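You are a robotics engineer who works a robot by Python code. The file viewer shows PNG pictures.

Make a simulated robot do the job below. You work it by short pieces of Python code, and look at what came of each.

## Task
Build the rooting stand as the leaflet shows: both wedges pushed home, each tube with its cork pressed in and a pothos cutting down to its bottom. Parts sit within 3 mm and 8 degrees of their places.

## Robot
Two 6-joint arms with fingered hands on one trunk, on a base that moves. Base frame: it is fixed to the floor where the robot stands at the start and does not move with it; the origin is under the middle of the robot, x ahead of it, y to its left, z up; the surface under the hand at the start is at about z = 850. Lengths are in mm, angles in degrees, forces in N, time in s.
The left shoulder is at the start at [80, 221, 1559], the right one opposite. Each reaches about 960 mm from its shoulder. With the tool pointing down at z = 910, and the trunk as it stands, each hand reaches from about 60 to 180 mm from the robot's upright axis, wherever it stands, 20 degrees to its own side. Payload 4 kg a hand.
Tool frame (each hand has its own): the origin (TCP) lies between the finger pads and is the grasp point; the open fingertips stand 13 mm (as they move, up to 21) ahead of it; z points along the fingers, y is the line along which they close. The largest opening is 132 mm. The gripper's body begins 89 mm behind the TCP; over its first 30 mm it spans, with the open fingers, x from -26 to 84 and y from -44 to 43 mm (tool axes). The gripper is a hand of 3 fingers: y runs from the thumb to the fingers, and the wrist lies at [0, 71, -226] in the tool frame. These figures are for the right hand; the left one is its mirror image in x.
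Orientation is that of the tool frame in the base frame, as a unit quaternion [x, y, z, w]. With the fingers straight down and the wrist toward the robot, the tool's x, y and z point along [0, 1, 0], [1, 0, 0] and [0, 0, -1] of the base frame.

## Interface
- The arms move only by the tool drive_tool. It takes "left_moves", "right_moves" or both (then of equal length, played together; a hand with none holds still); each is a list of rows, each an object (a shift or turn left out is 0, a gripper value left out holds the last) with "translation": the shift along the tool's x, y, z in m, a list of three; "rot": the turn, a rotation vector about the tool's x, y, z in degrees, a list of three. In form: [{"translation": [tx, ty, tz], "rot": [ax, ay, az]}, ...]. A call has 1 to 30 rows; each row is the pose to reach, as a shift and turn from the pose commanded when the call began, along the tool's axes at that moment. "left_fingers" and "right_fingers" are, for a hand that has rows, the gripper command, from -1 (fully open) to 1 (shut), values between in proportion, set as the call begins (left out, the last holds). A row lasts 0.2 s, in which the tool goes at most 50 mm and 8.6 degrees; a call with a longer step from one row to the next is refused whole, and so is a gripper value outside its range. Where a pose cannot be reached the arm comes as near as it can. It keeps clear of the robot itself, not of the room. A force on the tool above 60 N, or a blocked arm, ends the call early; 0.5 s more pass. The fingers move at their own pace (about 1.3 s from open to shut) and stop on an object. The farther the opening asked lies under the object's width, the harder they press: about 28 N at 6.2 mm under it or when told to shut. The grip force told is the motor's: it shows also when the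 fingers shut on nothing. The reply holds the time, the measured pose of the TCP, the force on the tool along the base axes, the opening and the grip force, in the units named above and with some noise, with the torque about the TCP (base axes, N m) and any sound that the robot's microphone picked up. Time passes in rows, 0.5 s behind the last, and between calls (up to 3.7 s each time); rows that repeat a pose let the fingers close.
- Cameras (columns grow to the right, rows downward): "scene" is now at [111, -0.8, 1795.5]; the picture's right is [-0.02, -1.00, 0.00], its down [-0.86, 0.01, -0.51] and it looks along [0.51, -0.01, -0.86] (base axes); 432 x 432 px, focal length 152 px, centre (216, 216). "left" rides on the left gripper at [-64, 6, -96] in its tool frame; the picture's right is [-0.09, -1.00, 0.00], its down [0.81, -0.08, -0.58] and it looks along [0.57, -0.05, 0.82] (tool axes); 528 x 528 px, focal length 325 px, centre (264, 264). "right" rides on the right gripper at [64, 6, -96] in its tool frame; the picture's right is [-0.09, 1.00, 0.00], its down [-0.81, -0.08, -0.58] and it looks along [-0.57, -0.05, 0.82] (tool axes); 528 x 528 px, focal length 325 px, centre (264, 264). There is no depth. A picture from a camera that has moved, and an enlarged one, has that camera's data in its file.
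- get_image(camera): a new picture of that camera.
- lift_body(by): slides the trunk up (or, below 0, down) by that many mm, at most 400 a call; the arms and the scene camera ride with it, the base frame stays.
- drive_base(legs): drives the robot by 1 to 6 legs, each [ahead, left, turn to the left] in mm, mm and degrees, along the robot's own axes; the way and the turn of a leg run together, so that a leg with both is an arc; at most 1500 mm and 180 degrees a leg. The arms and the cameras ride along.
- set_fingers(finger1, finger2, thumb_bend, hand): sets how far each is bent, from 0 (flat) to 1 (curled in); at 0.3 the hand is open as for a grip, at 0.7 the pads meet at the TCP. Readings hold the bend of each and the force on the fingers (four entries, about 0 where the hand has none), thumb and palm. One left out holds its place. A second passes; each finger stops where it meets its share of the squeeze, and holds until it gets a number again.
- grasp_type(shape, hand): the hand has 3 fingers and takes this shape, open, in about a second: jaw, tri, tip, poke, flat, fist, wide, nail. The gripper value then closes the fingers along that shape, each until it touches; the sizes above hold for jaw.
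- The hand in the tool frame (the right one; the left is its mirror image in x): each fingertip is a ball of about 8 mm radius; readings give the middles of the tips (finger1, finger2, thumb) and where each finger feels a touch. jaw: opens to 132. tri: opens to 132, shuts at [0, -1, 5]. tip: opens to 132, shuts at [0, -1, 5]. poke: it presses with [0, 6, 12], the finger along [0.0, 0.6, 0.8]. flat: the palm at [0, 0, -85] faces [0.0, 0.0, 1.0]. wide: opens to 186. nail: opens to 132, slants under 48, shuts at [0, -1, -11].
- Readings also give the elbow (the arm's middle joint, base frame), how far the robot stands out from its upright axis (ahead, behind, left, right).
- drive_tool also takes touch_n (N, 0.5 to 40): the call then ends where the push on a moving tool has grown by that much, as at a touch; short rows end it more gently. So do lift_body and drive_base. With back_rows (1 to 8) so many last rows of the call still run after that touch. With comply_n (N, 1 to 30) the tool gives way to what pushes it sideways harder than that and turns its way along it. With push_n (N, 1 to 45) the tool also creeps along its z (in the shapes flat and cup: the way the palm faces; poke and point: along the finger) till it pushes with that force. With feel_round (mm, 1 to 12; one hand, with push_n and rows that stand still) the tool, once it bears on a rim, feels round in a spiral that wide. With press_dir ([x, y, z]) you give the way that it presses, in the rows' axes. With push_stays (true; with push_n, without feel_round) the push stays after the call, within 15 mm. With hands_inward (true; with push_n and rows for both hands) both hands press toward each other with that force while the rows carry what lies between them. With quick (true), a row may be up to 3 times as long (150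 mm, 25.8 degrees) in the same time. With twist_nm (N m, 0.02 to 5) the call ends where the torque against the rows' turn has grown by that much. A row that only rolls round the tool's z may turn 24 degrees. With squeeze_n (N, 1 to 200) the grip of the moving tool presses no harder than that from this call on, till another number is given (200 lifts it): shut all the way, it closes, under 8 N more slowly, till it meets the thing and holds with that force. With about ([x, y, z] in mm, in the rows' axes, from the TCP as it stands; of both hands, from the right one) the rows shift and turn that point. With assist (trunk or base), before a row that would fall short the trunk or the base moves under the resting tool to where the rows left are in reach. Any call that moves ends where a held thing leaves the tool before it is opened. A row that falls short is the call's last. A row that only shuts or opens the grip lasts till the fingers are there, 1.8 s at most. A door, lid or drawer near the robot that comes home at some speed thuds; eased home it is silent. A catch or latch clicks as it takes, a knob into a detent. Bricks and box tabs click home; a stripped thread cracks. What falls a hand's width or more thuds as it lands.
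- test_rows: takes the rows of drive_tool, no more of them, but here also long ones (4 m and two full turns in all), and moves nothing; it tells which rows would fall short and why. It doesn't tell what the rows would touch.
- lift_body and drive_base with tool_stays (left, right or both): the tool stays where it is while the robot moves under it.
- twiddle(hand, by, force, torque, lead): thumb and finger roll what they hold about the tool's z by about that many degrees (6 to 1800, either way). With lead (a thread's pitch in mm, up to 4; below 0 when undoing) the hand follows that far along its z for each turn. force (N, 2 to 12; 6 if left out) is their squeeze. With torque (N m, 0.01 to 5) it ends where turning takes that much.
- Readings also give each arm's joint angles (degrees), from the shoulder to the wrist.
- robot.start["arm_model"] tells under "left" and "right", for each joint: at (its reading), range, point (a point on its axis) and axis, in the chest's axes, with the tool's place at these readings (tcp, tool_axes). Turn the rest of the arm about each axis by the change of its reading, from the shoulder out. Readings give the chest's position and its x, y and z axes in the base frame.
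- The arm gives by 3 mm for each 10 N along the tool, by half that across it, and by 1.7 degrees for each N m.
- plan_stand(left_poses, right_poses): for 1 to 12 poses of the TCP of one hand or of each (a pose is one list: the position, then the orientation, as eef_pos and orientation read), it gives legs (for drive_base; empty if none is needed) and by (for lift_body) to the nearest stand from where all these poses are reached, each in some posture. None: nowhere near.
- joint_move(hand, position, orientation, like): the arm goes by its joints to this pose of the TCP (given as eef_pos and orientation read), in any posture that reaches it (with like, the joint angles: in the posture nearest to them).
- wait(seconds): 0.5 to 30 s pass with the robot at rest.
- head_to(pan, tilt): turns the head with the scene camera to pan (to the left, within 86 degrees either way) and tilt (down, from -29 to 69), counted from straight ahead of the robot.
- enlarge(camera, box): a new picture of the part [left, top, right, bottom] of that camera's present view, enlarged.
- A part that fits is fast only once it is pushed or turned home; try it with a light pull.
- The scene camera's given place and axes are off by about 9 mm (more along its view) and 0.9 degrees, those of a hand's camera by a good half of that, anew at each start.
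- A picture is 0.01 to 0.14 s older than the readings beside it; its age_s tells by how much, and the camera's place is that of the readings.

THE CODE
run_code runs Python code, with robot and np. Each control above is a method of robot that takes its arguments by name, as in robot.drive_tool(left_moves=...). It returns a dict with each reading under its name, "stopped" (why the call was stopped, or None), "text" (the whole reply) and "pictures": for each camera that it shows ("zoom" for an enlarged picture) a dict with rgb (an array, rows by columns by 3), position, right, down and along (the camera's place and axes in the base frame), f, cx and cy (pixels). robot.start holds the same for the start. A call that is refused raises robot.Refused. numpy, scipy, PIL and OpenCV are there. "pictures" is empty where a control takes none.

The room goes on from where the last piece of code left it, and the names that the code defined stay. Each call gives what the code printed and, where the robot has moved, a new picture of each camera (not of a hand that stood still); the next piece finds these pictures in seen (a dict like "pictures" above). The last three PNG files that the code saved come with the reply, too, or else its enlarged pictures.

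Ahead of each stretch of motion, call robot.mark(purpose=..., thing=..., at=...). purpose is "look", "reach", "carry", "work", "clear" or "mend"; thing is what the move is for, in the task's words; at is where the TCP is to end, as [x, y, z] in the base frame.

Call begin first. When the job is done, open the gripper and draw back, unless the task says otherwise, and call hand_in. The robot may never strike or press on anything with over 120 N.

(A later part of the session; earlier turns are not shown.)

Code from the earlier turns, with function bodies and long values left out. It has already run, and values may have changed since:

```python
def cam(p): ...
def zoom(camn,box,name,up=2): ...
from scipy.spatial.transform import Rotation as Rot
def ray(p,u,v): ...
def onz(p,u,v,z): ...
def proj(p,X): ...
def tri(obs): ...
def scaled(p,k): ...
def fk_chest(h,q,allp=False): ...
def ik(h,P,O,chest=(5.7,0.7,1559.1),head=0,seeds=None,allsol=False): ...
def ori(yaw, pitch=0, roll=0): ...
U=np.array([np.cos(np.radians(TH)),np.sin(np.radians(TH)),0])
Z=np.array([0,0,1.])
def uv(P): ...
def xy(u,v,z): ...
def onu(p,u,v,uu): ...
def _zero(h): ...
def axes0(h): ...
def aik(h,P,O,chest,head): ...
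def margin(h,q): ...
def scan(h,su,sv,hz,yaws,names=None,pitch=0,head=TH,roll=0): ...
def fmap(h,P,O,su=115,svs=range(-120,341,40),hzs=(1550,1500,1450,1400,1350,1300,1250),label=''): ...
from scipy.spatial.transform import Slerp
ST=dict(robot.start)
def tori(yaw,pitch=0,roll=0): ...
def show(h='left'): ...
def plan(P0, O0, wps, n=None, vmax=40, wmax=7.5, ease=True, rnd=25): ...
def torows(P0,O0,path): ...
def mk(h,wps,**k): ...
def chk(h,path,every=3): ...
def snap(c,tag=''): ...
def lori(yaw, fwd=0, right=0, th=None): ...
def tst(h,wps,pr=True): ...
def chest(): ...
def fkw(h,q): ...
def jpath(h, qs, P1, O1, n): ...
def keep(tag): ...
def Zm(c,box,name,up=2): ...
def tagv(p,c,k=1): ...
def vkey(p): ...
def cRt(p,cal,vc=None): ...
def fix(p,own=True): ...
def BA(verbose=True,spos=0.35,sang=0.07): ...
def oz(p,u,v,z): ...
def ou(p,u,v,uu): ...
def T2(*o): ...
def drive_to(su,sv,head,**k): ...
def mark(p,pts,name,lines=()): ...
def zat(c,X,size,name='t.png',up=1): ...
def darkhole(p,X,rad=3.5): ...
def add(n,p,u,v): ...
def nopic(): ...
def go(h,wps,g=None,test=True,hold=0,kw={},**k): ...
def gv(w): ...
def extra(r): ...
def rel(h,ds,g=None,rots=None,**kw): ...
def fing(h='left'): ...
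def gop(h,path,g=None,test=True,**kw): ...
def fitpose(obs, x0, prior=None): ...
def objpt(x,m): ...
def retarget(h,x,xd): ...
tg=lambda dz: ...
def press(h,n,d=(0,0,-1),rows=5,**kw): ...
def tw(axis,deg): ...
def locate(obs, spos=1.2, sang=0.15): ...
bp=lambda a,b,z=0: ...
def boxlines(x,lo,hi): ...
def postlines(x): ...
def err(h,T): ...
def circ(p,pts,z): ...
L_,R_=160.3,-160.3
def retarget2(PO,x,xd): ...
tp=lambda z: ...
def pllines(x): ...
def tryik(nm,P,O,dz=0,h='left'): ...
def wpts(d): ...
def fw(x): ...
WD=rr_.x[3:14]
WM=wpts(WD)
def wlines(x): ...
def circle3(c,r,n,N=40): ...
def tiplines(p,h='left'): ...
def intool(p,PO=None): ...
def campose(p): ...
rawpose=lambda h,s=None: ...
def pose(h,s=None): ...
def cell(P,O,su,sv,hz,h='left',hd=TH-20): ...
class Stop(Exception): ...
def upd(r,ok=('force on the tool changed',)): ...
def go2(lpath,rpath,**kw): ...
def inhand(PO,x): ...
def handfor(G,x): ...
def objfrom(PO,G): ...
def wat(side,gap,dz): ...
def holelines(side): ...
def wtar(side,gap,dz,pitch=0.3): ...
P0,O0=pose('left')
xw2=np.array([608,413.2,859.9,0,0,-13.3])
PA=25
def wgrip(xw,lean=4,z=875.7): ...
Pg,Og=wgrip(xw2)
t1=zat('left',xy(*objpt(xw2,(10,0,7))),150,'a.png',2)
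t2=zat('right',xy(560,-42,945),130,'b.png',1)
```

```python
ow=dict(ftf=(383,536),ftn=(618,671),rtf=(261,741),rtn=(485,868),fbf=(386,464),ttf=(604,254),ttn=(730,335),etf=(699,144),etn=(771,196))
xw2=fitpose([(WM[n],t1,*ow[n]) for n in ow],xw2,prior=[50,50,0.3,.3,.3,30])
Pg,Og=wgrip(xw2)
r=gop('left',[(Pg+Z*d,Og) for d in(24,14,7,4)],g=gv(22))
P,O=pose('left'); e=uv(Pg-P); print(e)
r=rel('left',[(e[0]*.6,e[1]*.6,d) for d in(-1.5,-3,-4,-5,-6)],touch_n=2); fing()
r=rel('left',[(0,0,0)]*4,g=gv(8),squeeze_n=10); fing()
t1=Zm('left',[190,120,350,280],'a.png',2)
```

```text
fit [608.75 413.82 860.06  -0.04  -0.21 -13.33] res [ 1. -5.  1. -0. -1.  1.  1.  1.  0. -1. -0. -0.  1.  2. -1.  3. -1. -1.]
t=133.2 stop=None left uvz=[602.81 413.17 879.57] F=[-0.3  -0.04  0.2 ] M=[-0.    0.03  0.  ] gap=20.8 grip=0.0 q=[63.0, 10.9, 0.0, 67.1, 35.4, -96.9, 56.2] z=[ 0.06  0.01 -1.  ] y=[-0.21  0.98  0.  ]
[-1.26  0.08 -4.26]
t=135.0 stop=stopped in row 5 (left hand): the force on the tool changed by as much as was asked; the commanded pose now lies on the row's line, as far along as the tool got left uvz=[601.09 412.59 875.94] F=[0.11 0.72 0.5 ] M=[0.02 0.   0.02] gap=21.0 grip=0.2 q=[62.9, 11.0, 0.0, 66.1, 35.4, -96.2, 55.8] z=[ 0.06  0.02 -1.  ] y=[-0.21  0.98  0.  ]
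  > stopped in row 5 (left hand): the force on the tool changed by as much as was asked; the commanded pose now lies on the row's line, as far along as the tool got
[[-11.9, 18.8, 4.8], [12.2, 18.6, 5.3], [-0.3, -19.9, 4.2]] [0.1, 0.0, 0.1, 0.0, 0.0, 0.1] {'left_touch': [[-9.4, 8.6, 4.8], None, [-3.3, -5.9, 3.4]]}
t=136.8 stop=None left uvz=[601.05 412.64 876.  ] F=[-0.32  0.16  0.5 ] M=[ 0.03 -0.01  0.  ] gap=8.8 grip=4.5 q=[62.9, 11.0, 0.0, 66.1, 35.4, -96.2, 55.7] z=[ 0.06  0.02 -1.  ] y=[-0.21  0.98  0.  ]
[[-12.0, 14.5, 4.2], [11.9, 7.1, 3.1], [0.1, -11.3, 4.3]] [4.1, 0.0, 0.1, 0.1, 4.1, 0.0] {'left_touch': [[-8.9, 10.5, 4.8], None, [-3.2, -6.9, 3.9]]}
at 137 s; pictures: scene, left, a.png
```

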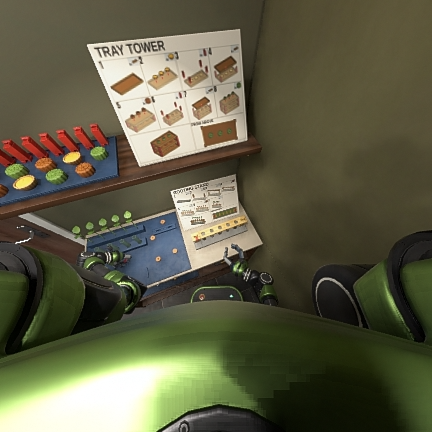

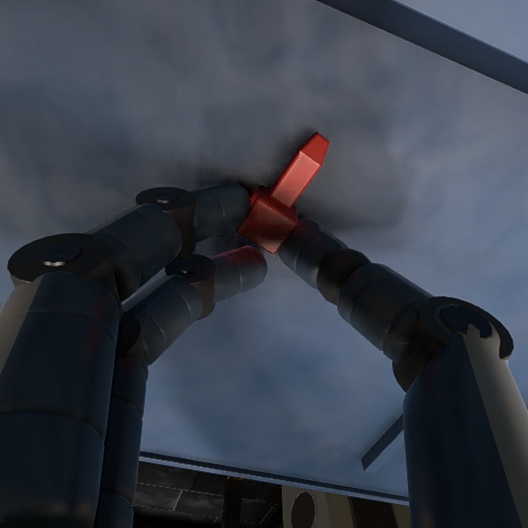

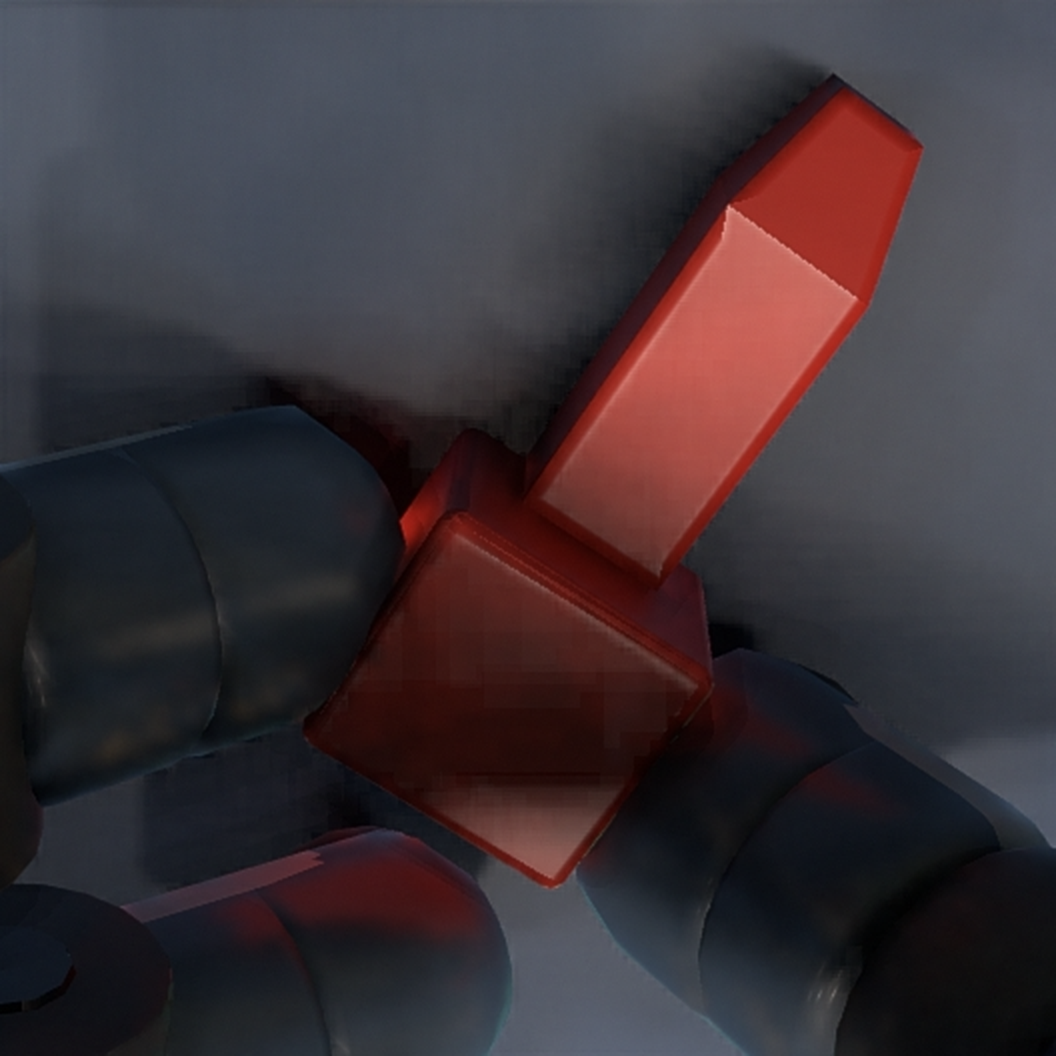

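```python
ow=dict(ftf=(455,511),ftn=(713,688),rtf=(302,731),rtn=(553,893),fbf=(469,427),fbn=(700,572),ttf=(728,205),ttn=(869,304),etf=(843,87),etn=(923,146))
PO=pose('left')
xw=fitpose([(WM[n],t1,*ow[n]) for n in ow],[608,413,860,0,0,-15],prior=[50,50,0.5,.7,.7,30]); GW=inhand(PO,xw); print(GW[0])
for g_ in(30,10):
    Hv=handfor(GW,wat(R_,g_,3)); tryik(g_,uv(Hv[0]),Hv[1])
    for su,sv in((80,0),(60,0),(60,-30)): print(su,sv,cell(uv(Hv[0]),Hv[1],su,sv,1575), cell((565,-363,968),tori(180),su,sv,1575),cell((565,-363,968),tori(180),su,sv,1450))
nopic()
```

```text
fit [607.81 415.79 860.67  -1.83  -0.14 -15.82] res [ -1.  -1.   5.  -7.  -2.   5.   2.  -4.  -3. -10.   1.   1.  -1.   0.  -0.   3.   0.   1.  -0.   2.]
[-6.27  1.64 15.77]
30 D669 [ -45.   29.   56.   -7.  -47. -175.] NO
80 0 D678/-45/-178 D718/-58/-96 D660/-80/-116
60 0 D685/-43/180 D726/- D668/-78/-116
60 -30 D664/-47/177 D703/-61/-104 D644/-80/-120
10 D676 [ -43.   31.   53.   -6.  -46. -177.] NO
80 0 D685/-43/180 D718/-58/-96 D660/-80/-116
60 0 D694/-41/178 D726/- D668/-78/-116
60 -30 D672/-46/175 D703/-61/-104 D644/-80/-120
at 137 s; pictures: n.png
```

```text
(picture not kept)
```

```python
for su,sv in((30,-40),(10,-60),(0,-80),(-20,-60),(20,-90)):
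    Hv=handfor(GW,wat(R_,31,4)); He=handfor(GW,wat(R_,0,0))
    print(su,sv,cell(uv(Hv[0]),Hv[1],su,sv,1575),cell(uv(He[0]),He[1],su,sv,1575),'pinch',cell((565,-363,968),tori(180),su,sv,1575),cell((565,-363,968),tori(180),su,sv,1420),cell((565,-42,968),tori(180),su,sv,1420))
nopic()
```

```text
30 -40 D669/-46/173 D685/-43/169 pinch D709/-58/-105 D639/-82/-124 D433/-85/-155
10 -60 D664/-47/169 D682/-44/165 pinch D704/-57/-109 D634/-81/-127 D440/-84/-158
0 -80 D656/-49/167 D675/-45/163 pinch D696/-58/-112 D624/-81/-129 D441/-83/-161
-20 -60 D680/-45/166 D698/-40/161 pinch D719/-50/-104 D650/-78/-127 D463/-83/-159
20 -90 D640/-51/168 D658/-48/164 pinch D679/-62/-114 D606/-83/-129 D422/-84/-161
at 137 s; pictures: n.png
```

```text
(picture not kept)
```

```python
Hv=handfor(GW,wat(R_,31,4))
robot.mark(purpose='carry',thing='wedge',at=Hv[0].tolist())
r=rel('left',[(0,0,0),(0,0,0),(0,0,3),(-1,0,9),(-3,0,20),(-6,-10,40),(-8,-25,55)],g=gv(4.5),squeeze_n=7); fing()
r=drive_to(5,-80,-20); show('left'); fing()
PO=pose('left')
Om=Slerp([0,1],Rot.from_matrix([PO[1],Hv[1]]))(0.5).as_matrix()
path=plan(*PO,[(xy(510,60,1003),Om),(xy(512,-150,1003),Hv[1]),(Hv[0]+xy(-3,30,10),Hv[1]),Hv],vmax=38,rnd=15)
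r=gop('left',path); fing()
t1=Zm('left',[170,50,390,270],'a.png',2); xn=objfrom(pose('left'),GW); print(xn)
mark(t1,[],'a.png',wlines(xn)+holelines(R_))
```

```text
t=138.8 stop=None left uvz=[591.75 385.53 929.76] F=[-0.38 -0.15 -0.1 ] M=[-0.01  0.02 -0.02] gap=9.2 grip=6.9 q=[61.4, 4.8, 0.0, 83.3, 37.0, -104.1, 63.6] z=[ 0.06  0.01 -1.  ] y=[-0.21  0.98  0.  ]
[[-12.0, 14.5, 4.2], [11.9, 7.1, 3.1], [0.1, -11.3, 4.3]] [4.9, 0.0, 0.0, 0.0, 4.9, 0.0] {'left_touch': [[-9.3, 8.3, 5.6], None, [-2.7, -5.7, 4.0]]}
base [  1.44 -82.21   0.  ] -19.3 None
t=140.3 stop=None left uvz=[491.51 313.95 926.1 ] F=[ 0.51 -0.03  0.3 ] M=[-0.05  0.04  0.02] gap=9.5 grip=7.1 q=[61.4, 4.8, 0.0, 83.2, 37.0, -104.1, 63.6] z=[ 0.06  0.01 -1.  ] y=[-0.22  0.98 -0.  ]
[[-12.9, 13.7, 6.1], [11.9, 7.1, 3.1], [0.1, -11.3, 4.3]] [5.6, 0.0, 0.0, 0.0, 5.5, 0.0] {'left_touch': [[-9.0, 8.3, 4.5], None, [-3.5, -5.9, 4.5]]}
t=145.6 stop=None left uvz=[ 520.52 -372.78  973.12] F=[ 0.11 -0.09 -0.8 ] M=[-0.01 -0.    0.01] gap=9.5 grip=7.3 q=[-33.2, 25.2, 0.0, 62.6, 3.0, -49.5, 168.2] z=[ 0.05  0.06 -1.  ] y=[-0.47  0.88  0.03]
[[-12.9, 13.7, 6.1], [11.9, 7.1, 3.1], [0.1, -11.3, 4.3]] [5.4, 0.1, 0.0, 0.0, 5.4, 0.0] {'left_touch': [[-9.6, 9.3, 4.9], None, [-3.0, -5.2, 4.5]]}
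[ 526.07 -367.38  957.93    0.06   -0.16    0.38]
at 146 s; pictures: scene, right, left, a.png
```

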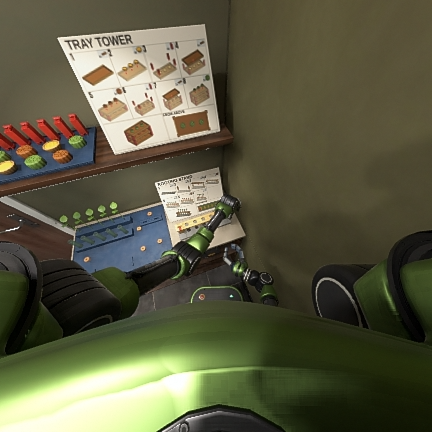

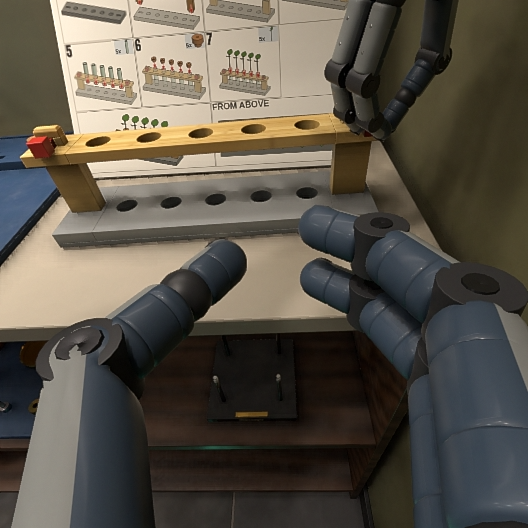

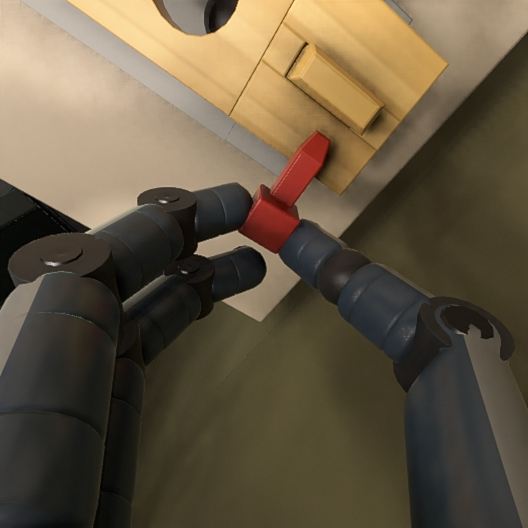

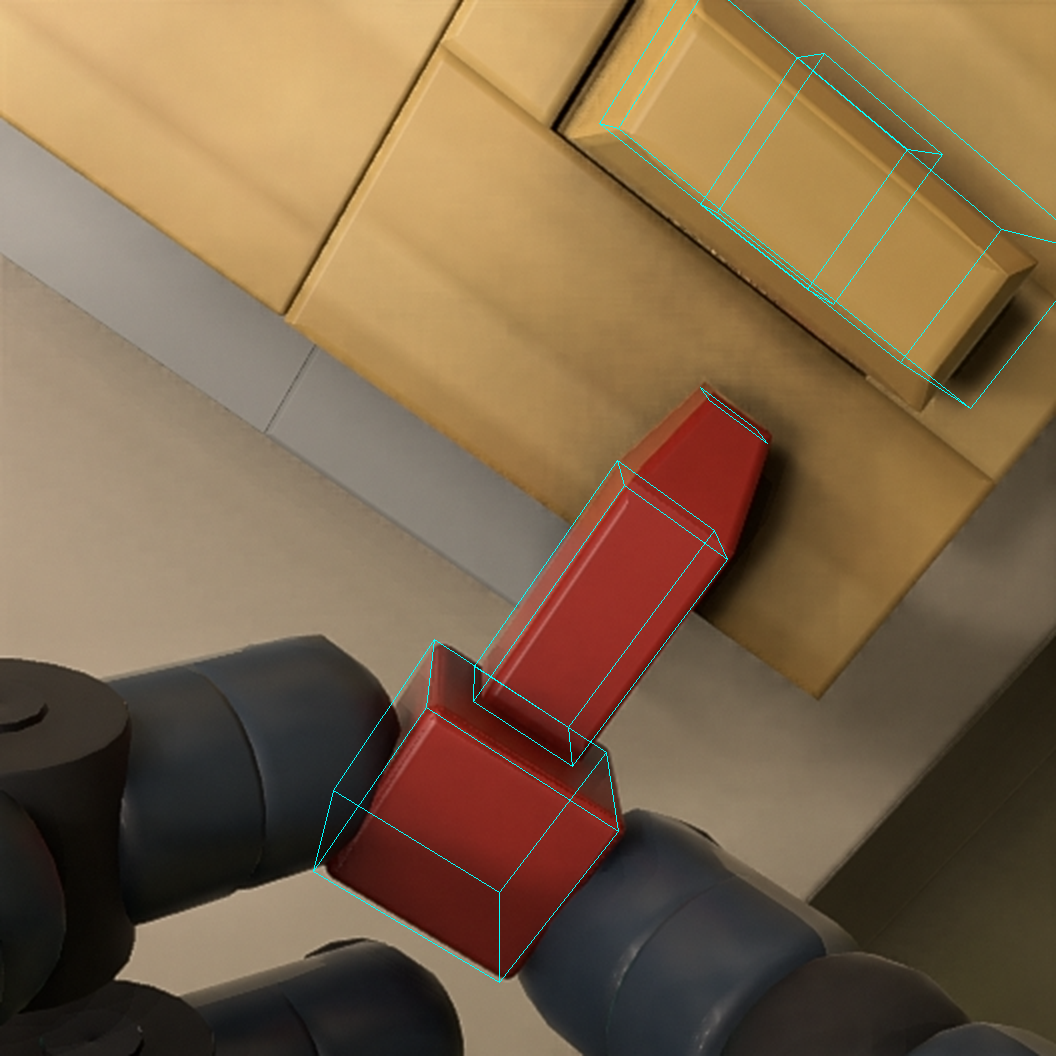

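```python
locate([(bp(-25,-138.3,81),t1,285,318),(bp(-25,-186.1,81),t1,819,699),(bp(-5,R_+13,98),t1,565,137),(bp(-5,R_-13,98),t1,921,411),(bp(5,R_-13,98),t1,1035,264),(bp(-5.4,-146.9,81),t1,551,129),(bp(-49.9,-138.3,0),t1,266,434)],spos=2,sang=0.2)
ow=dict(ftf=(433,706),ftn=(621,830),rtf=(325,866),rtn=(508,982),fbf=(439,642),fbn=(610,746),ttf=(629,490),ttn=(730,562),etf=(711,392),etn=(772,437))
xw=fitpose([(WM[n],t1,*ow[n]) for n in ow],[526,-367,957,0,0,0],prior=[50,50,1,2,2,30])
print('tip',objpt(xw,(WD[7],0,0)),'tenon face',bp(-5,R_,81))
GW=inhand(pose('left'),xw)
r=gop('left',[wtar(R_,29.5,2),wtar(R_,27,0.9)]); fing()
t1=Zm('left',[190,70,390,270],'a.png',2); xn=objfrom(pose('left'),GW); print(xn)
```

```text
view [ 3.36 -0.32  0.21  0.14 -0.33 -0.14] res [ 1.  7. -2.  1.  2. -2. -3.  0.  2. -6. -0.  4. -1. -4.]
fit [ 528.12 -369.67  956.7     0.95   -0.67    0.84] res [-0.  2.  3. -1. -3.  5. -1. -3.  1. -4.  1.  2. -1. -6.  1. -5.  1.  6. -2.  4.]
tip [ 559.9  -369.21  957.07] tenon face [ 566.59 -363.02  953.45]
t=146.5 stop=None left uvz=[ 524.58 -363.58  972.17] F=[ 0.14 -0.28  0.2 ] M=[ 0.   -0.01 -0.04] gap=9.5 grip=7.3 q=[-31.9, 24.3, 0.0, 63.7, 5.6, -49.9, 165.8] z=[ 0.04  0.05 -1.  ] y=[-0.47  0.88  0.03]
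[[-12.9, 13.7, 6.1], [11.9, 7.1, 3.1], [0.1, -11.3, 4.3]] [5.4, 0.0, 0.0, 0.0, 5.4, 0.1] {'left_touch': [[-9.0, 9.1, 4.8], None, [-3.1, -5.9, 3.9]]}
[ 531.95 -360.74  955.6     0.19    0.21    0.4 ]
at 146 s; pictures: scene, left, a.png
```

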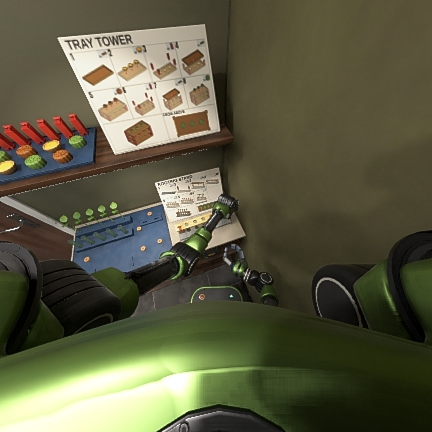

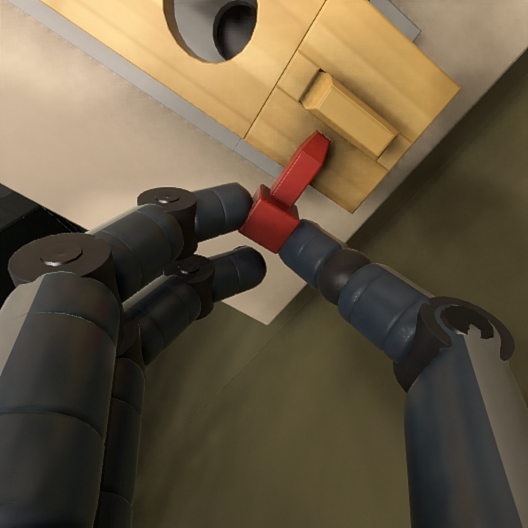

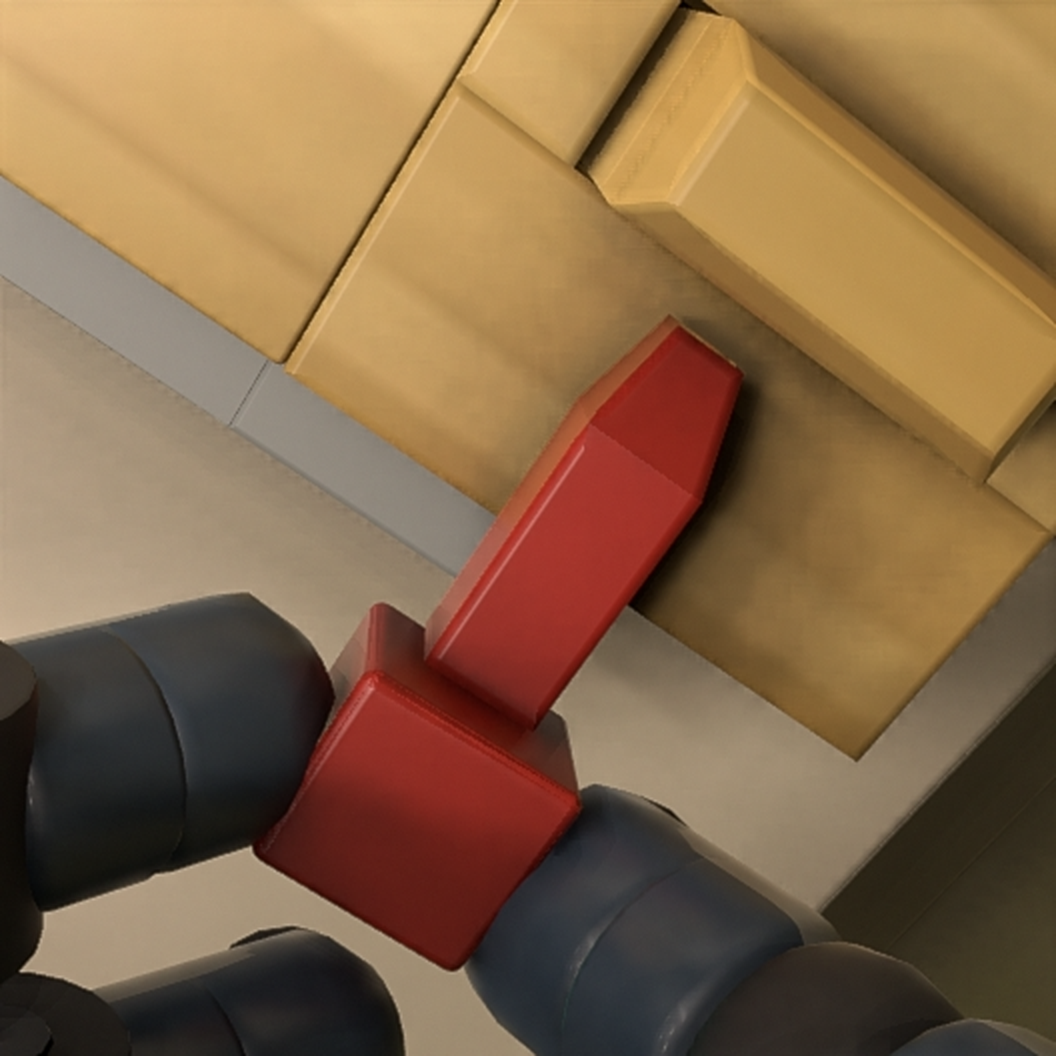

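```python
locate([(bp(-25,-138.3,81),t1,283,367),(bp(-25,-186.1,81),t1,857,761),(bp(-5,R_+13,98),t1,611,206),(bp(-5,R_-13,98),t1,985,483),(bp(5,R_+13,98),t1,737,21),(bp(-5.4,-146.9,81),t1,576,166),(bp(-49.9,-138.3,0),t1,230,427)],spos=2,sang=0.2)
ow=dict(ftf=(373,670),ftn=(584,803),rtf=(252,851),rtn=(455,974),fbf=(379,601),fbn=(562,712),ttf=(590,425),ttn=(700,500),etf=(678,323),etn=(744,373))
xw=fitpose([(WM[n],t1,*ow[n]) for n in ow],[531,-363,954.4,0,0,0],prior=[50,50,1,2,2,30])
tip=objpt(xw,(WD[7],0,0)); print('tip',tip)
dv=float(np.clip(-363.02-tip[1],-2,2)); dz=float(np.clip(953.45+0.5-tip[2],-1,1)); L=559.4-xw[0]; print(dv,dz,L)
robot.mark(purpose='work',thing='wedge',at=(pose('left')[0]+L*U).tolist())
ds=[(d,dv,dz) for d in(0.8,2.5,5,8,11,14,16.5,18.5,20.5,22.5,24.5,26) if d<L]
r=rel('left',ds,touch_n=2); fing()
t1=Zm('left',[170,100,370,300],'a.png',1)
t2=zat('right',xy(560,-363,930),140,'b.png',1); mark(t2,[],'b.png',postlines(np.r_[bp(0,R_),0,0,.3])+pllines(np.r_[bp(0,0,81),0,0,.3]))
```

```text
view [ 2.94  0.65  1.2   0.19 -0.09 -0.02] res [ 5.  7. -0. -0.  0. -3. -1.  2. -3. -5.  2.  6. -2. -4.]
fit [ 531.22 -361.26  955.77    0.91    0.76    0.42] res [ 1.  0.  1. -0. -1.  1.  1. -4. -2. -8.  4.  3. -3. -3.  1.  2.  0.  3. -2.  1.]
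tip [ 563.01 -361.02  955.35]
-1.9990483170377615 -1.0 28.1756229133465
t=148.9 stop=stopped in row 10 (left hand): the force on the tool changed by as much as was asked; the commanded pose now lies on the row's line, as far along as the tool got left uvz=[ 542.64 -366.48  969.72] F=[-0.17 -0.22  0.7 ] M=[-0.03 -0.01  0.04] gap=9.5 grip=6.7 q=[-30.6, 26.9, 0.0, 59.3, 6.8, -48.2, 163.9] z=[ 0.04  0.05 -1.  ] y=[-0.46  0.89  0.03]
  > stopped in row 10 (left hand): the force on the tool changed by as much as was asked; the commanded pose now lies on the row's line, as far along as the tool got
[[-12.9, 13.7, 6.1], [11.9, 7.1, 3.1], [0.1, -11.3, 4.3]] [5.8, 0.1, 0.0, 0.0, 5.7, 0.0] {'left_touch': [[-9.2, 8.5, 4.5], None, [-3.1, -5.5, 3.9]]}
at 149 s; pictures: scene, left, a.png, b.png
```

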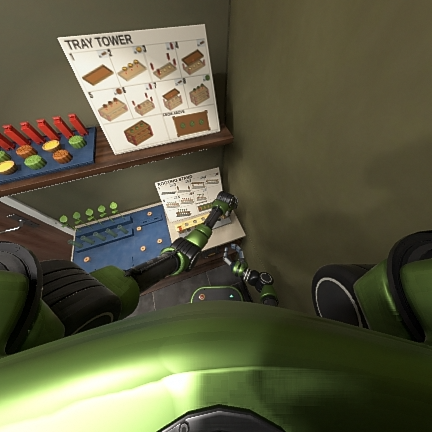

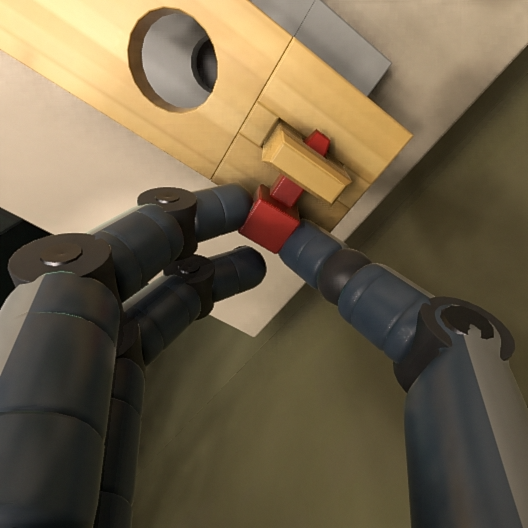

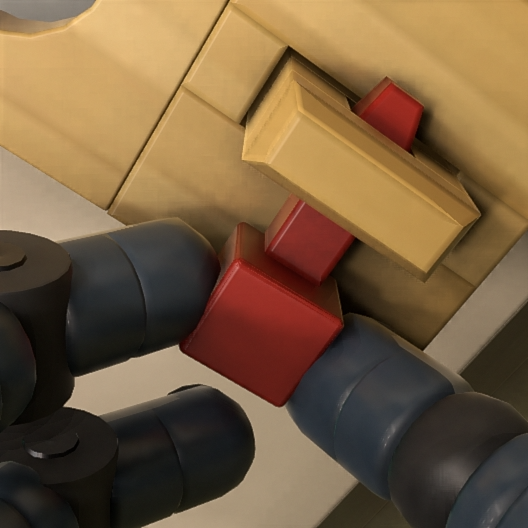

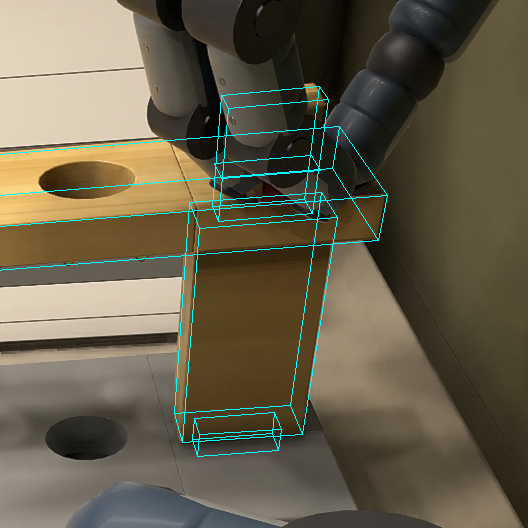

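```python
LL=robot.get_image(camera='left')['pictures']['left']; LL['cam']='left'
print('table edge',oz(LL,256,336,853),oz(LL,500,72,853),oz(LL,380,212,853))
t3=Zm('right',[340,140,460,340],'a.png',1)
for hz in(1480,1440,1400):
    for rl in(0,7,12):
        print(hz,rl,cell((572,-363,961),tori(180,-15,rl),1.4,-82,hz),cell((570,-42,961),tori(180,-15,rl),1.4,-82,hz),cell((570,-42,1010),tori(180,-15,rl),1.4,-82,hz))
```

```text
table edge [ 406.29 -441.62  853.  ] [ 653.76 -444.67  853.  ] [ 555.46 -448.8   853.  ]
1480 0 D684/-74/-129 D521/-85/-162 D496/-93/-163
1480 7 D666/-73/-129 D515/-84/-161 D489/-92/-162
1480 12 D654/-71/-128 D512/-82/-161 D486/-90/-160
1440 0 D668/-81/-132 D500/-92/-163 D479/-99/-164
1440 7 D650/-79/-130 D494/-90/-162 D471/-98/-162
1440 12 D637/-78/-129 D491/-89/-161 D468/-97/-160
1400 0 D655/-87/-134 D482/-98/-164 D464/-106/-165
1400 7 D636/-85/-132 D475/-96/-162 D456/-104/-162
1400 12 D623/-83/-130 D472/-95/-160 D452/-103/-160
at 149 s; pictures: a.png
```

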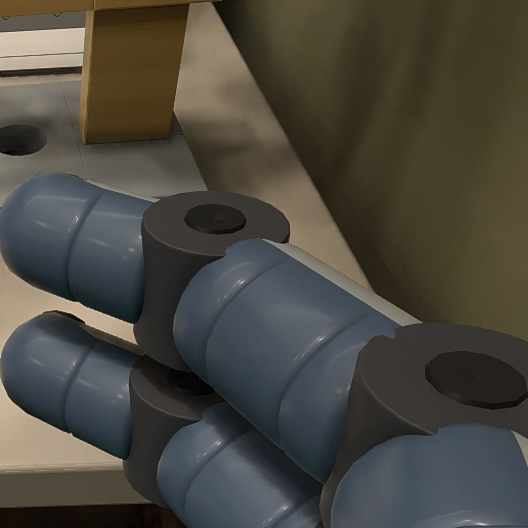

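```python
P0,O0=pose('left')
robot.mark(purpose='clear',thing='wedge',at=xy(520,-270,1035).tolist())
path=[(P0,O0),(P0+Z*.5,O0),(P0+xy(-1,0,6),O0),(P0+xy(-3,0,20),O0)]; path+=plan(path[-1][0],O0,[(P0+xy(-6,10,45),O0),(xy(520,-270,1035),O0)],rnd=10)
r=gop('left',path,g=gv(24))
r=upd(robot.lift_body(by=-125,tool_stays='both')); show('left'); show('right')
Opn=tori(180.3,-15,7); Ph=xy(570,-361,1010)
c,_=chest(); qe=aik('left',Ph,Opn,c,ST['robot x, y, heading'][2])[0][0]; q0=np.array(ST['left_joint angles'])
HP=np.array([[0,0,13],[0,45,5],[0,-45,5],[-84,6,-100],[0,70,-226]])
for t in np.linspace(0,1,11):
    P,O=fkw('left',q0+(qe-q0)*t); print(round(t,1),[uv(P+O@h).round().astype(int).tolist() for h in HP])
t2=zat('right',xy(560,-363,955),90,'b.png',1)
```

```text
t=152.6 stop=None left uvz=[ 518.92 -272.19 1035.13] F=[-0.44 -0.46 -0.7 ] M=[-0.01  0.02  0.01] gap=23.9 grip=0.1 q=[-25.2, 12.4, 0.0, 91.7, 9.2, -66.6, 160.4] z=[ 0.04  0.05 -1.  ] y=[-0.46  0.89  0.03]
t=155.2 stop=None left uvz=[ 519.75 -271.75 1036.2 ] F=[-0.5   0.74  0.1 ] M=[0.   0.   0.02] gap=23.9 grip=0.1 q=[-25.2, 18.0, 0.0, 105.6, 8.4, -85.9, 163.5] z=[ 0.04  0.05 -1.  ] y=[-0.47  0.88  0.03]
t=155.2 stop=None right uvz=[ 314.71 -276.96 1005.93] F=[0.27 0.24 0.6 ] M=[ 0.02 -0.02 -0.04] gap=20.3 grip=0.1 q=[1.5, -44.2, 0.0, 122.2, 87.5, -61.4, -3.2] z=[ 0.98  0.01 -0.17] y=[ 0.01 -1.    0.  ]
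0.0 [[516, -271, 1025], [495, -232, 1034], [537, -311, 1031], [583, -233, 1143], [474, -221, 1265]]
0.1 [[576, -258, 1031], [568, -216, 1045], [578, -304, 1032], [614, -269, 1166], [484, -234, 1262]]
0.2 [[631, -268, 1051], [635, -228, 1074], [617, -310, 1040], [624, -315, 1184], [494, -246, 1258]]
0.3 [[672, -299, 1076], [684, -269, 1109], [646, -328, 1052], [613, -360, 1188], [504, -258, 1255]]
0.4 [[691, -344, 1095], [705, -329, 1136], [663, -355, 1061], [588, -395, 1177], [513, -269, 1252]]
0.5 [[687, -393, 1102], [696, -394, 1146], [665, -384, 1062], [557, -409, 1154], [522, -280, 1250]]
0.6 [[664, -432, 1092], [662, -446, 1136], [656, -407, 1055], [530, -400, 1125], [530, -291, 1248]]
0.7 [[630, -451, 1069], [615, -471, 1107], [639, -417, 1039], [517, -371, 1099], [539, -302, 1247]]
0.8 [[596, -443, 1039], [568, -463, 1070], [623, -412, 1020], [522, -331, 1084], [546, -312, 1245]]
0.9 [[573, -410, 1012], [535, -422, 1035], [613, -391, 1003], [547, -291, 1083], [554, -323, 1244]]
1.0 [[569, -362, 997], [527, -361, 1016], [614, -360, 993], [588, -264, 1097], [560, -333, 1244]]
at 155 s; pictures: scene, left, b.png
```

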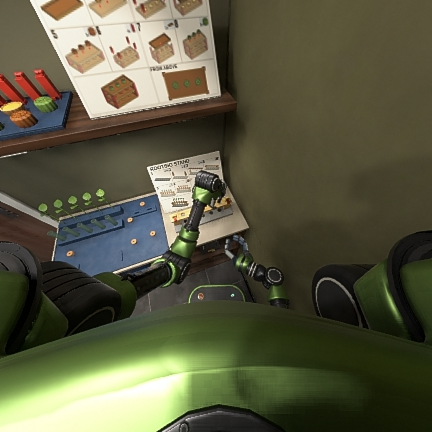

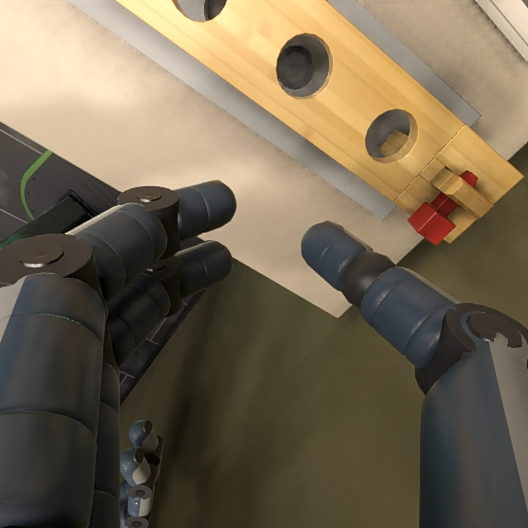

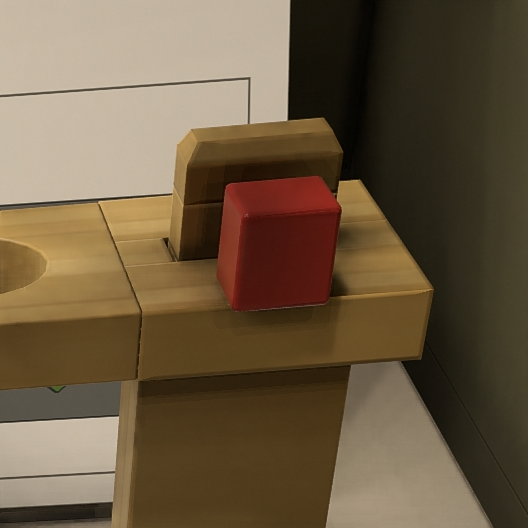

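```python
OpL=tori(180.3,-15,4); Ph=xy(569,-41,1005)
qe=aik('left',Ph,OpL,c,ST['robot x, y, heading'][2])[0][0]; print(q0,qe)
for t in np.linspace(0,1,11):
    P,O=fkw('left',q0+(qe-q0)*t); print(round(t,1),[uv(P+O@h).round().astype(int).tolist() for h in HP])
nopic()
```

```text
[-25.2  18.    0.  105.6   8.4 -85.9 163.5] [   2.4    12.39    0.    109.09   -4.48  -96.37 -162.08]
0.0 [[516, -271, 1025], [495, -232, 1034], [537, -311, 1031], [583, -233, 1143], [474, -221, 1265]]
0.1 [[583, -227, 1034], [575, -185, 1048], [585, -273, 1034], [618, -238, 1170], [487, -203, 1262]]
0.2 [[643, -205, 1058], [647, -166, 1081], [629, -247, 1046], [630, -254, 1190], [499, -185, 1260]]
0.3 [[686, -205, 1085], [697, -177, 1119], [662, -234, 1060], [621, -268, 1194], [510, -166, 1257]]
0.4 [[705, -220, 1106], [717, -206, 1147], [679, -230, 1069], [598, -271, 1180], [520, -146, 1254]]
0.5 [[701, -237, 1110], [707, -239, 1155], [681, -227, 1070], [568, -253, 1154], [529, -126, 1252]]
0.6 [[677, -244, 1096], [673, -259, 1139], [671, -217, 1059], [542, -211, 1122], [537, -106, 1249]]
0.7 [[641, -229, 1068], [624, -250, 1104], [653, -194, 1040], [529, -149, 1096], [544, -86, 1247]]
0.8 [[605, -187, 1035], [576, -208, 1063], [633, -156, 1018], [532, -76, 1082], [550, -65, 1245]]
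0.9 [[578, -122, 1007], [540, -134, 1029], [618, -102, 999], [553, -6, 1083], [555, -45, 1243]]
1.0 [[567, -41, 992], [526, -41, 1011], [613, -40, 988], [588, 51, 1097], [559, -25, 1240]]
at 155 s; pictures: n.png
```

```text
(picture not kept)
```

```python
robot.mark(purpose='reach',thing='wedge',at=xy(569,-42,961).tolist())
r=upd(robot.joint_move(hand='left',position=Ph.tolist(),orientation=Rot.from_matrix(OpL).as_quat().tolist(),like=qe.tolist())); show('left'); extra(r)
t1=Zm('left',[150,60,390,300],'a.png',2); mark(t1,[],'a.png',holelines(L_)+pllines(np.r_[bp(0,0,81),0,0,.3])+wlines(wat(L_,10,0)))
```

```text
t=162.0 stop=None left uvz=[ 569.69  -40.17 1005.6 ] F=[-0.6   0.73 -0.4 ] M=[ 0.03 -0.04  0.01] gap=23.9 grip=0.0 q=[2.3, 11.9, 0.0, 110.3, -4.5, -97.1, -162.2] z=[-0.26 -0.07 -0.96] y=[-0.97 -0.    0.26]
at 162 s; pictures: scene, left, a.png
```

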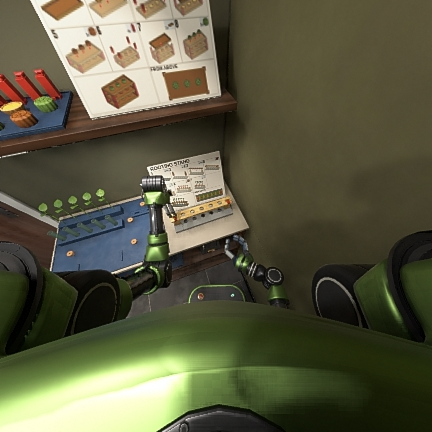

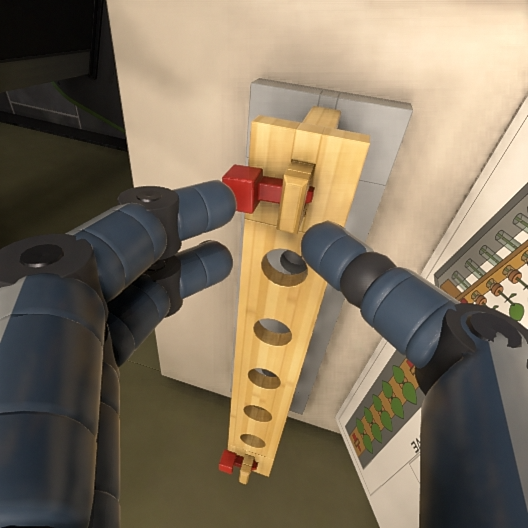

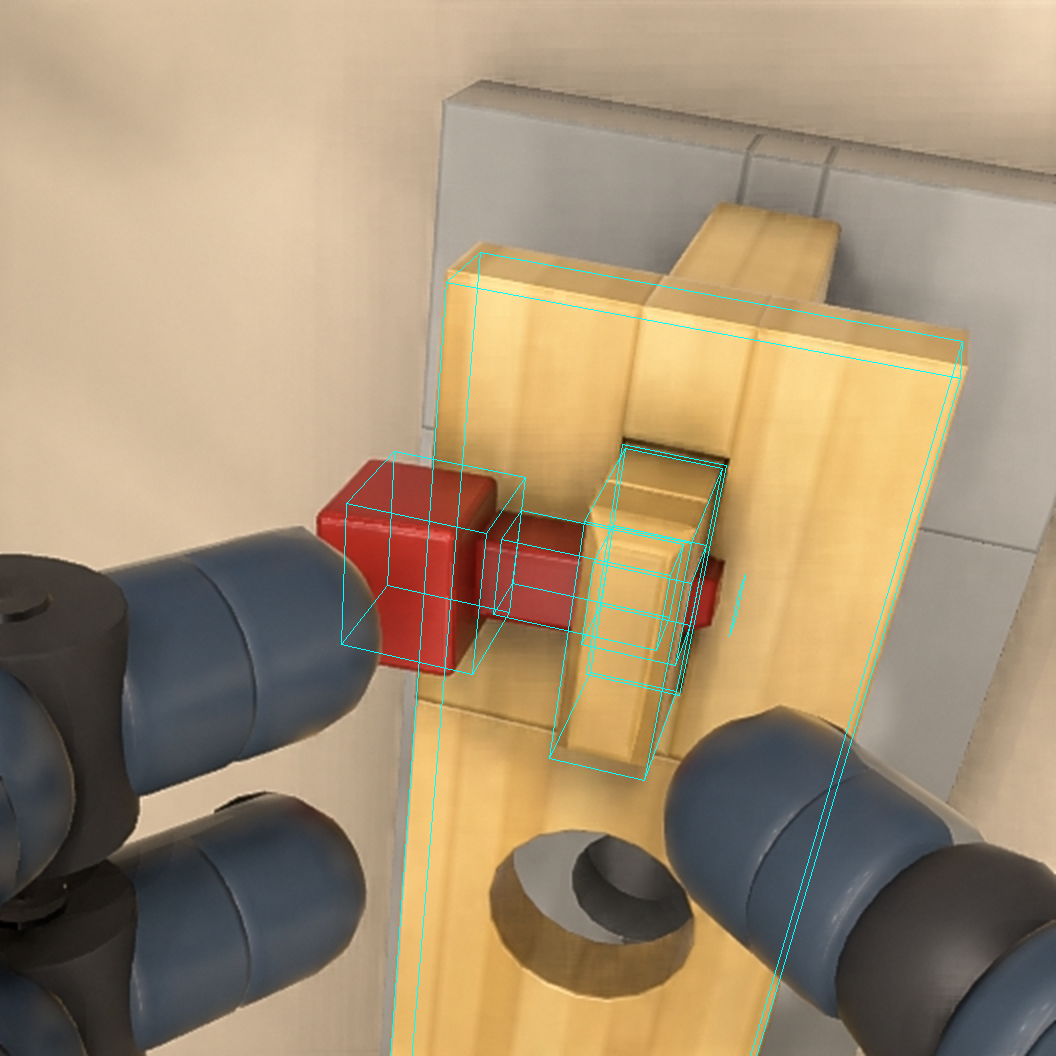

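```python
def pinchpose(side,dv,O):
    th=bp(25+8+1.5,side+dv,76.2)          # thumb ball centre
    return xy(*th)-O@np.array([0,-42.5,3.8])
OpL=tori(180.3,-14,3); Pp=pinchpose(L_,-0.7,OpL); print(uv(Pp))
P0,O0=pose('left')
path=[(P0+(Pp-P0)*0.1,O0),(P0+(Pp-P0)*0.25,OpL)]+[(Pp+xy(1.5,0,d),OpL) for d in(24,14,7)]+[(Pp+xy(0.5,0,2),OpL),(Pp,OpL)]
r=gop('left',path,g=gv(68)); fing()
t1=Zm('left',[110,130,430,350],'a.png',2); mark(t1,[],'a.png',pllines(np.r_[bp(0,0,81),0,0,.3])+tiplines(t1))
t2=zat('right',xy(560,-42,955),110,'b.png',1)
```

```text
[564.09 -42.93 962.61]
t=163.8 stop=None left uvz=[562.97 -42.04 962.58] F=[ 0.31 -0.06 -0.1 ] M=[-0.02  0.02 -0.03] gap=67.0 grip=0.1 q=[1.2, 8.5, 0.0, 107.2, -5.8, -90.2, -160.9] z=[-0.24 -0.06 -0.97] y=[-0.97 -0.01  0.24]
[[-12.2, 40.9, 6.6], [12.1, 41.7, 4.4], [0.0, -43.1, 4.2]] [0.0, 0.0, 0.1, 0.0, 0.3, 0.0] {'left_touch': [[-9.2, 8.5, 4.5], None, [-3.1, -5.5, 3.9]]}
at 164 s; pictures: scene, left, a.png, b.png
```

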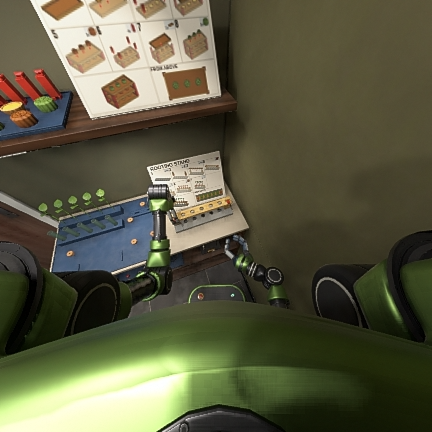

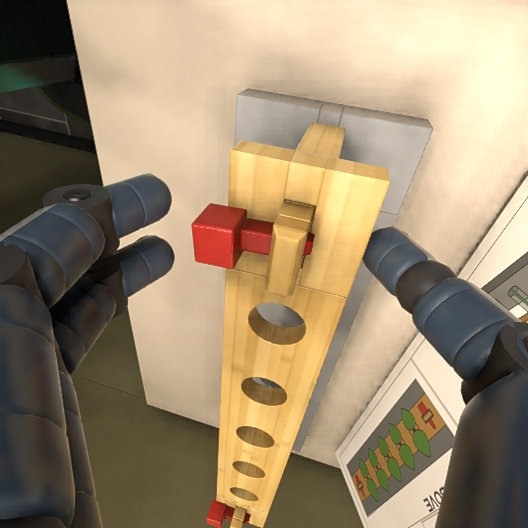

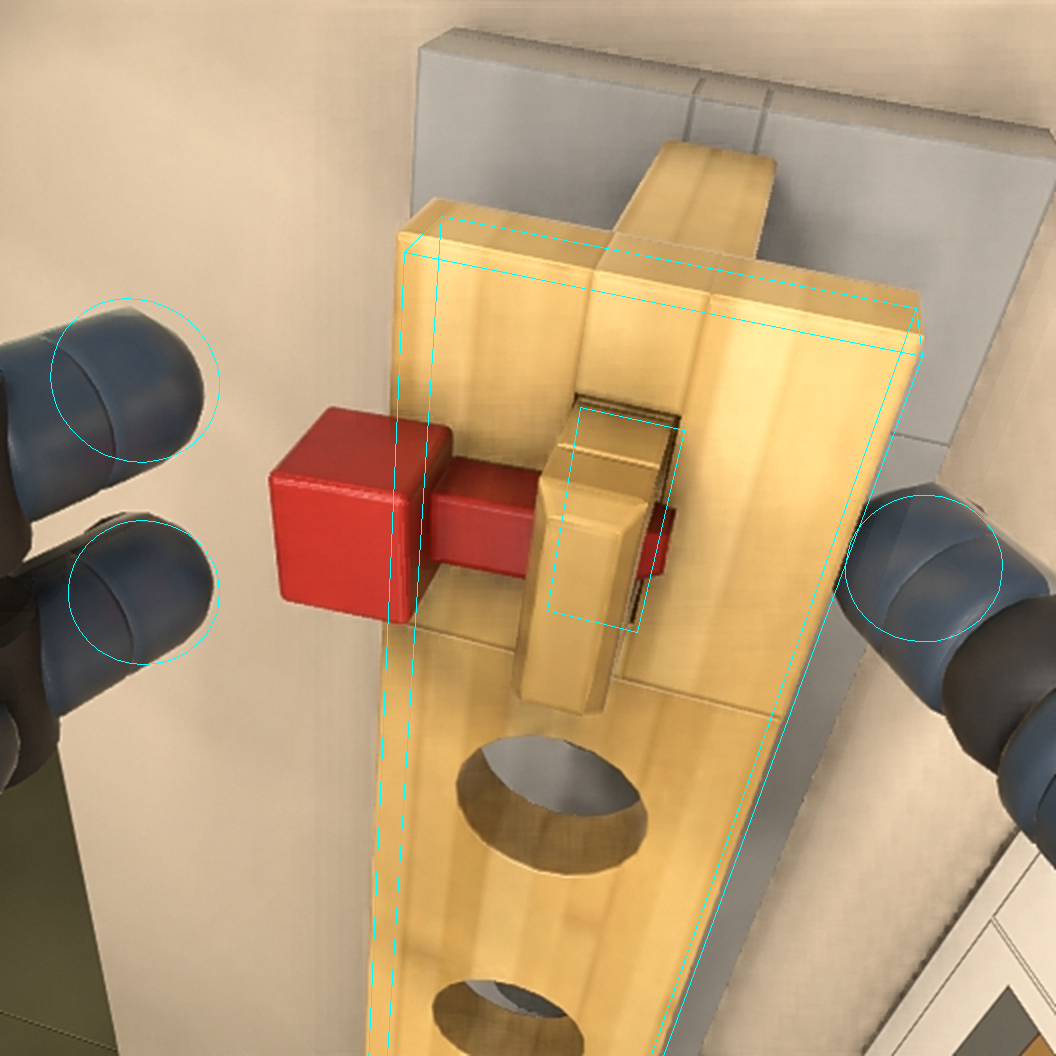

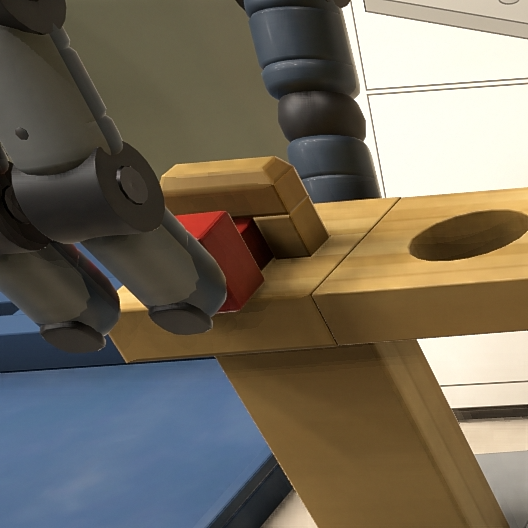

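```python
ow=dict(rtf=(270,477),ftf=(407,494),ftn=(404,624),rtn=(283,600),rbf=(329,405),fbf=(452,427))
xw=fitpose([(WM[n],t1,*ow[n]) for n in ow],[545,-43,953.5,0,0,3],prior=[50,50,1.5,2,2,10])
P,O=pose('left'); print('back face middle, 10 up, in tool',O.T@(xy(*objpt(xw,(-7.2,0,10)))-P), ST['left_bend'])
print('plate end',oz(t1,398,235,xw[2]),oz(t1,923,337,xw[2])); nopic()
```

```text
fit [544.51 -42.91 953.5    0.13  -0.46   3.99] res [-1. -5. -1.  3.  5. -0. -0. -2. -2.  2.  0.  1.]
back face middle, 10 up, in tool [ 0.89 25.16  5.52] [0.5, 0.5, 0.49]
plate end [544.04 -15.14 953.5 ] [594.21 -14.69 953.5 ]
at 164 s; pictures: n.png
```

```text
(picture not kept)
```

```python
robot.mark(purpose='work',thing='wedge',at=pose('left')[0].tolist())
r=rel('left',[(0,-0.8,0)],squeeze_n=200)
r=upd(robot.set_fingers(finger1=0.7,finger2=0.7,hand='left')); show('left'); extra(r); fing(); print(ST['left_bend'])
t1=Zm('left',[150,130,410,350],'a.png',2); mark(t1,[],'a.png',pllines(np.r_[bp(0,0,81),0,0,.3]))
t2=zat('right',xy(560,-42,925),150,'b.png',1); mark(t2,[],'b.png',postlines(np.r_[bp(0,L_),0,0,.3]))
```

```text
t=164.4 stop=None left uvz=[564.7  -42.96 962.78] F=[-0.13 -0.52 -0.8 ] M=[ 0.02  0.03 -0.02] gap=66.9 grip=0.1 q=[1.1, 8.6, 0.0, 107.1, -5.8, -90.2, -160.8] z=[-0.24 -0.06 -0.97] y=[-0.97 -0.01  0.24]
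t=165.7 stop=None left uvz=[563.17 -43.73 966.63] F=[-4.29 -0.36  7.8 ] M=[ 0.06  0.14 -0.02] gap=43.6 grip=11.6 q=[1.0, 8.8, 0.0, 107.2, -5.8, -90.7, -160.9] z=[-0.24 -0.06 -0.97] y=[-0.97 -0.01  0.24]
[[-12.2, 8.3, 5.8], [11.7, 8.4, 6.2], [0.1, -48.7, 3.3]] [9.5, 6.6, 0.0, 0.0, 6.1, 0.0] {'left_touch': [[-11.0, 5.7, 10.7], [14.9, 7.2, 14.0], [-0.1, -42.4, 5.0]]}
[0.7, 0.69, 0.47]
at 166 s; pictures: scene, left, a.png, b.png
```

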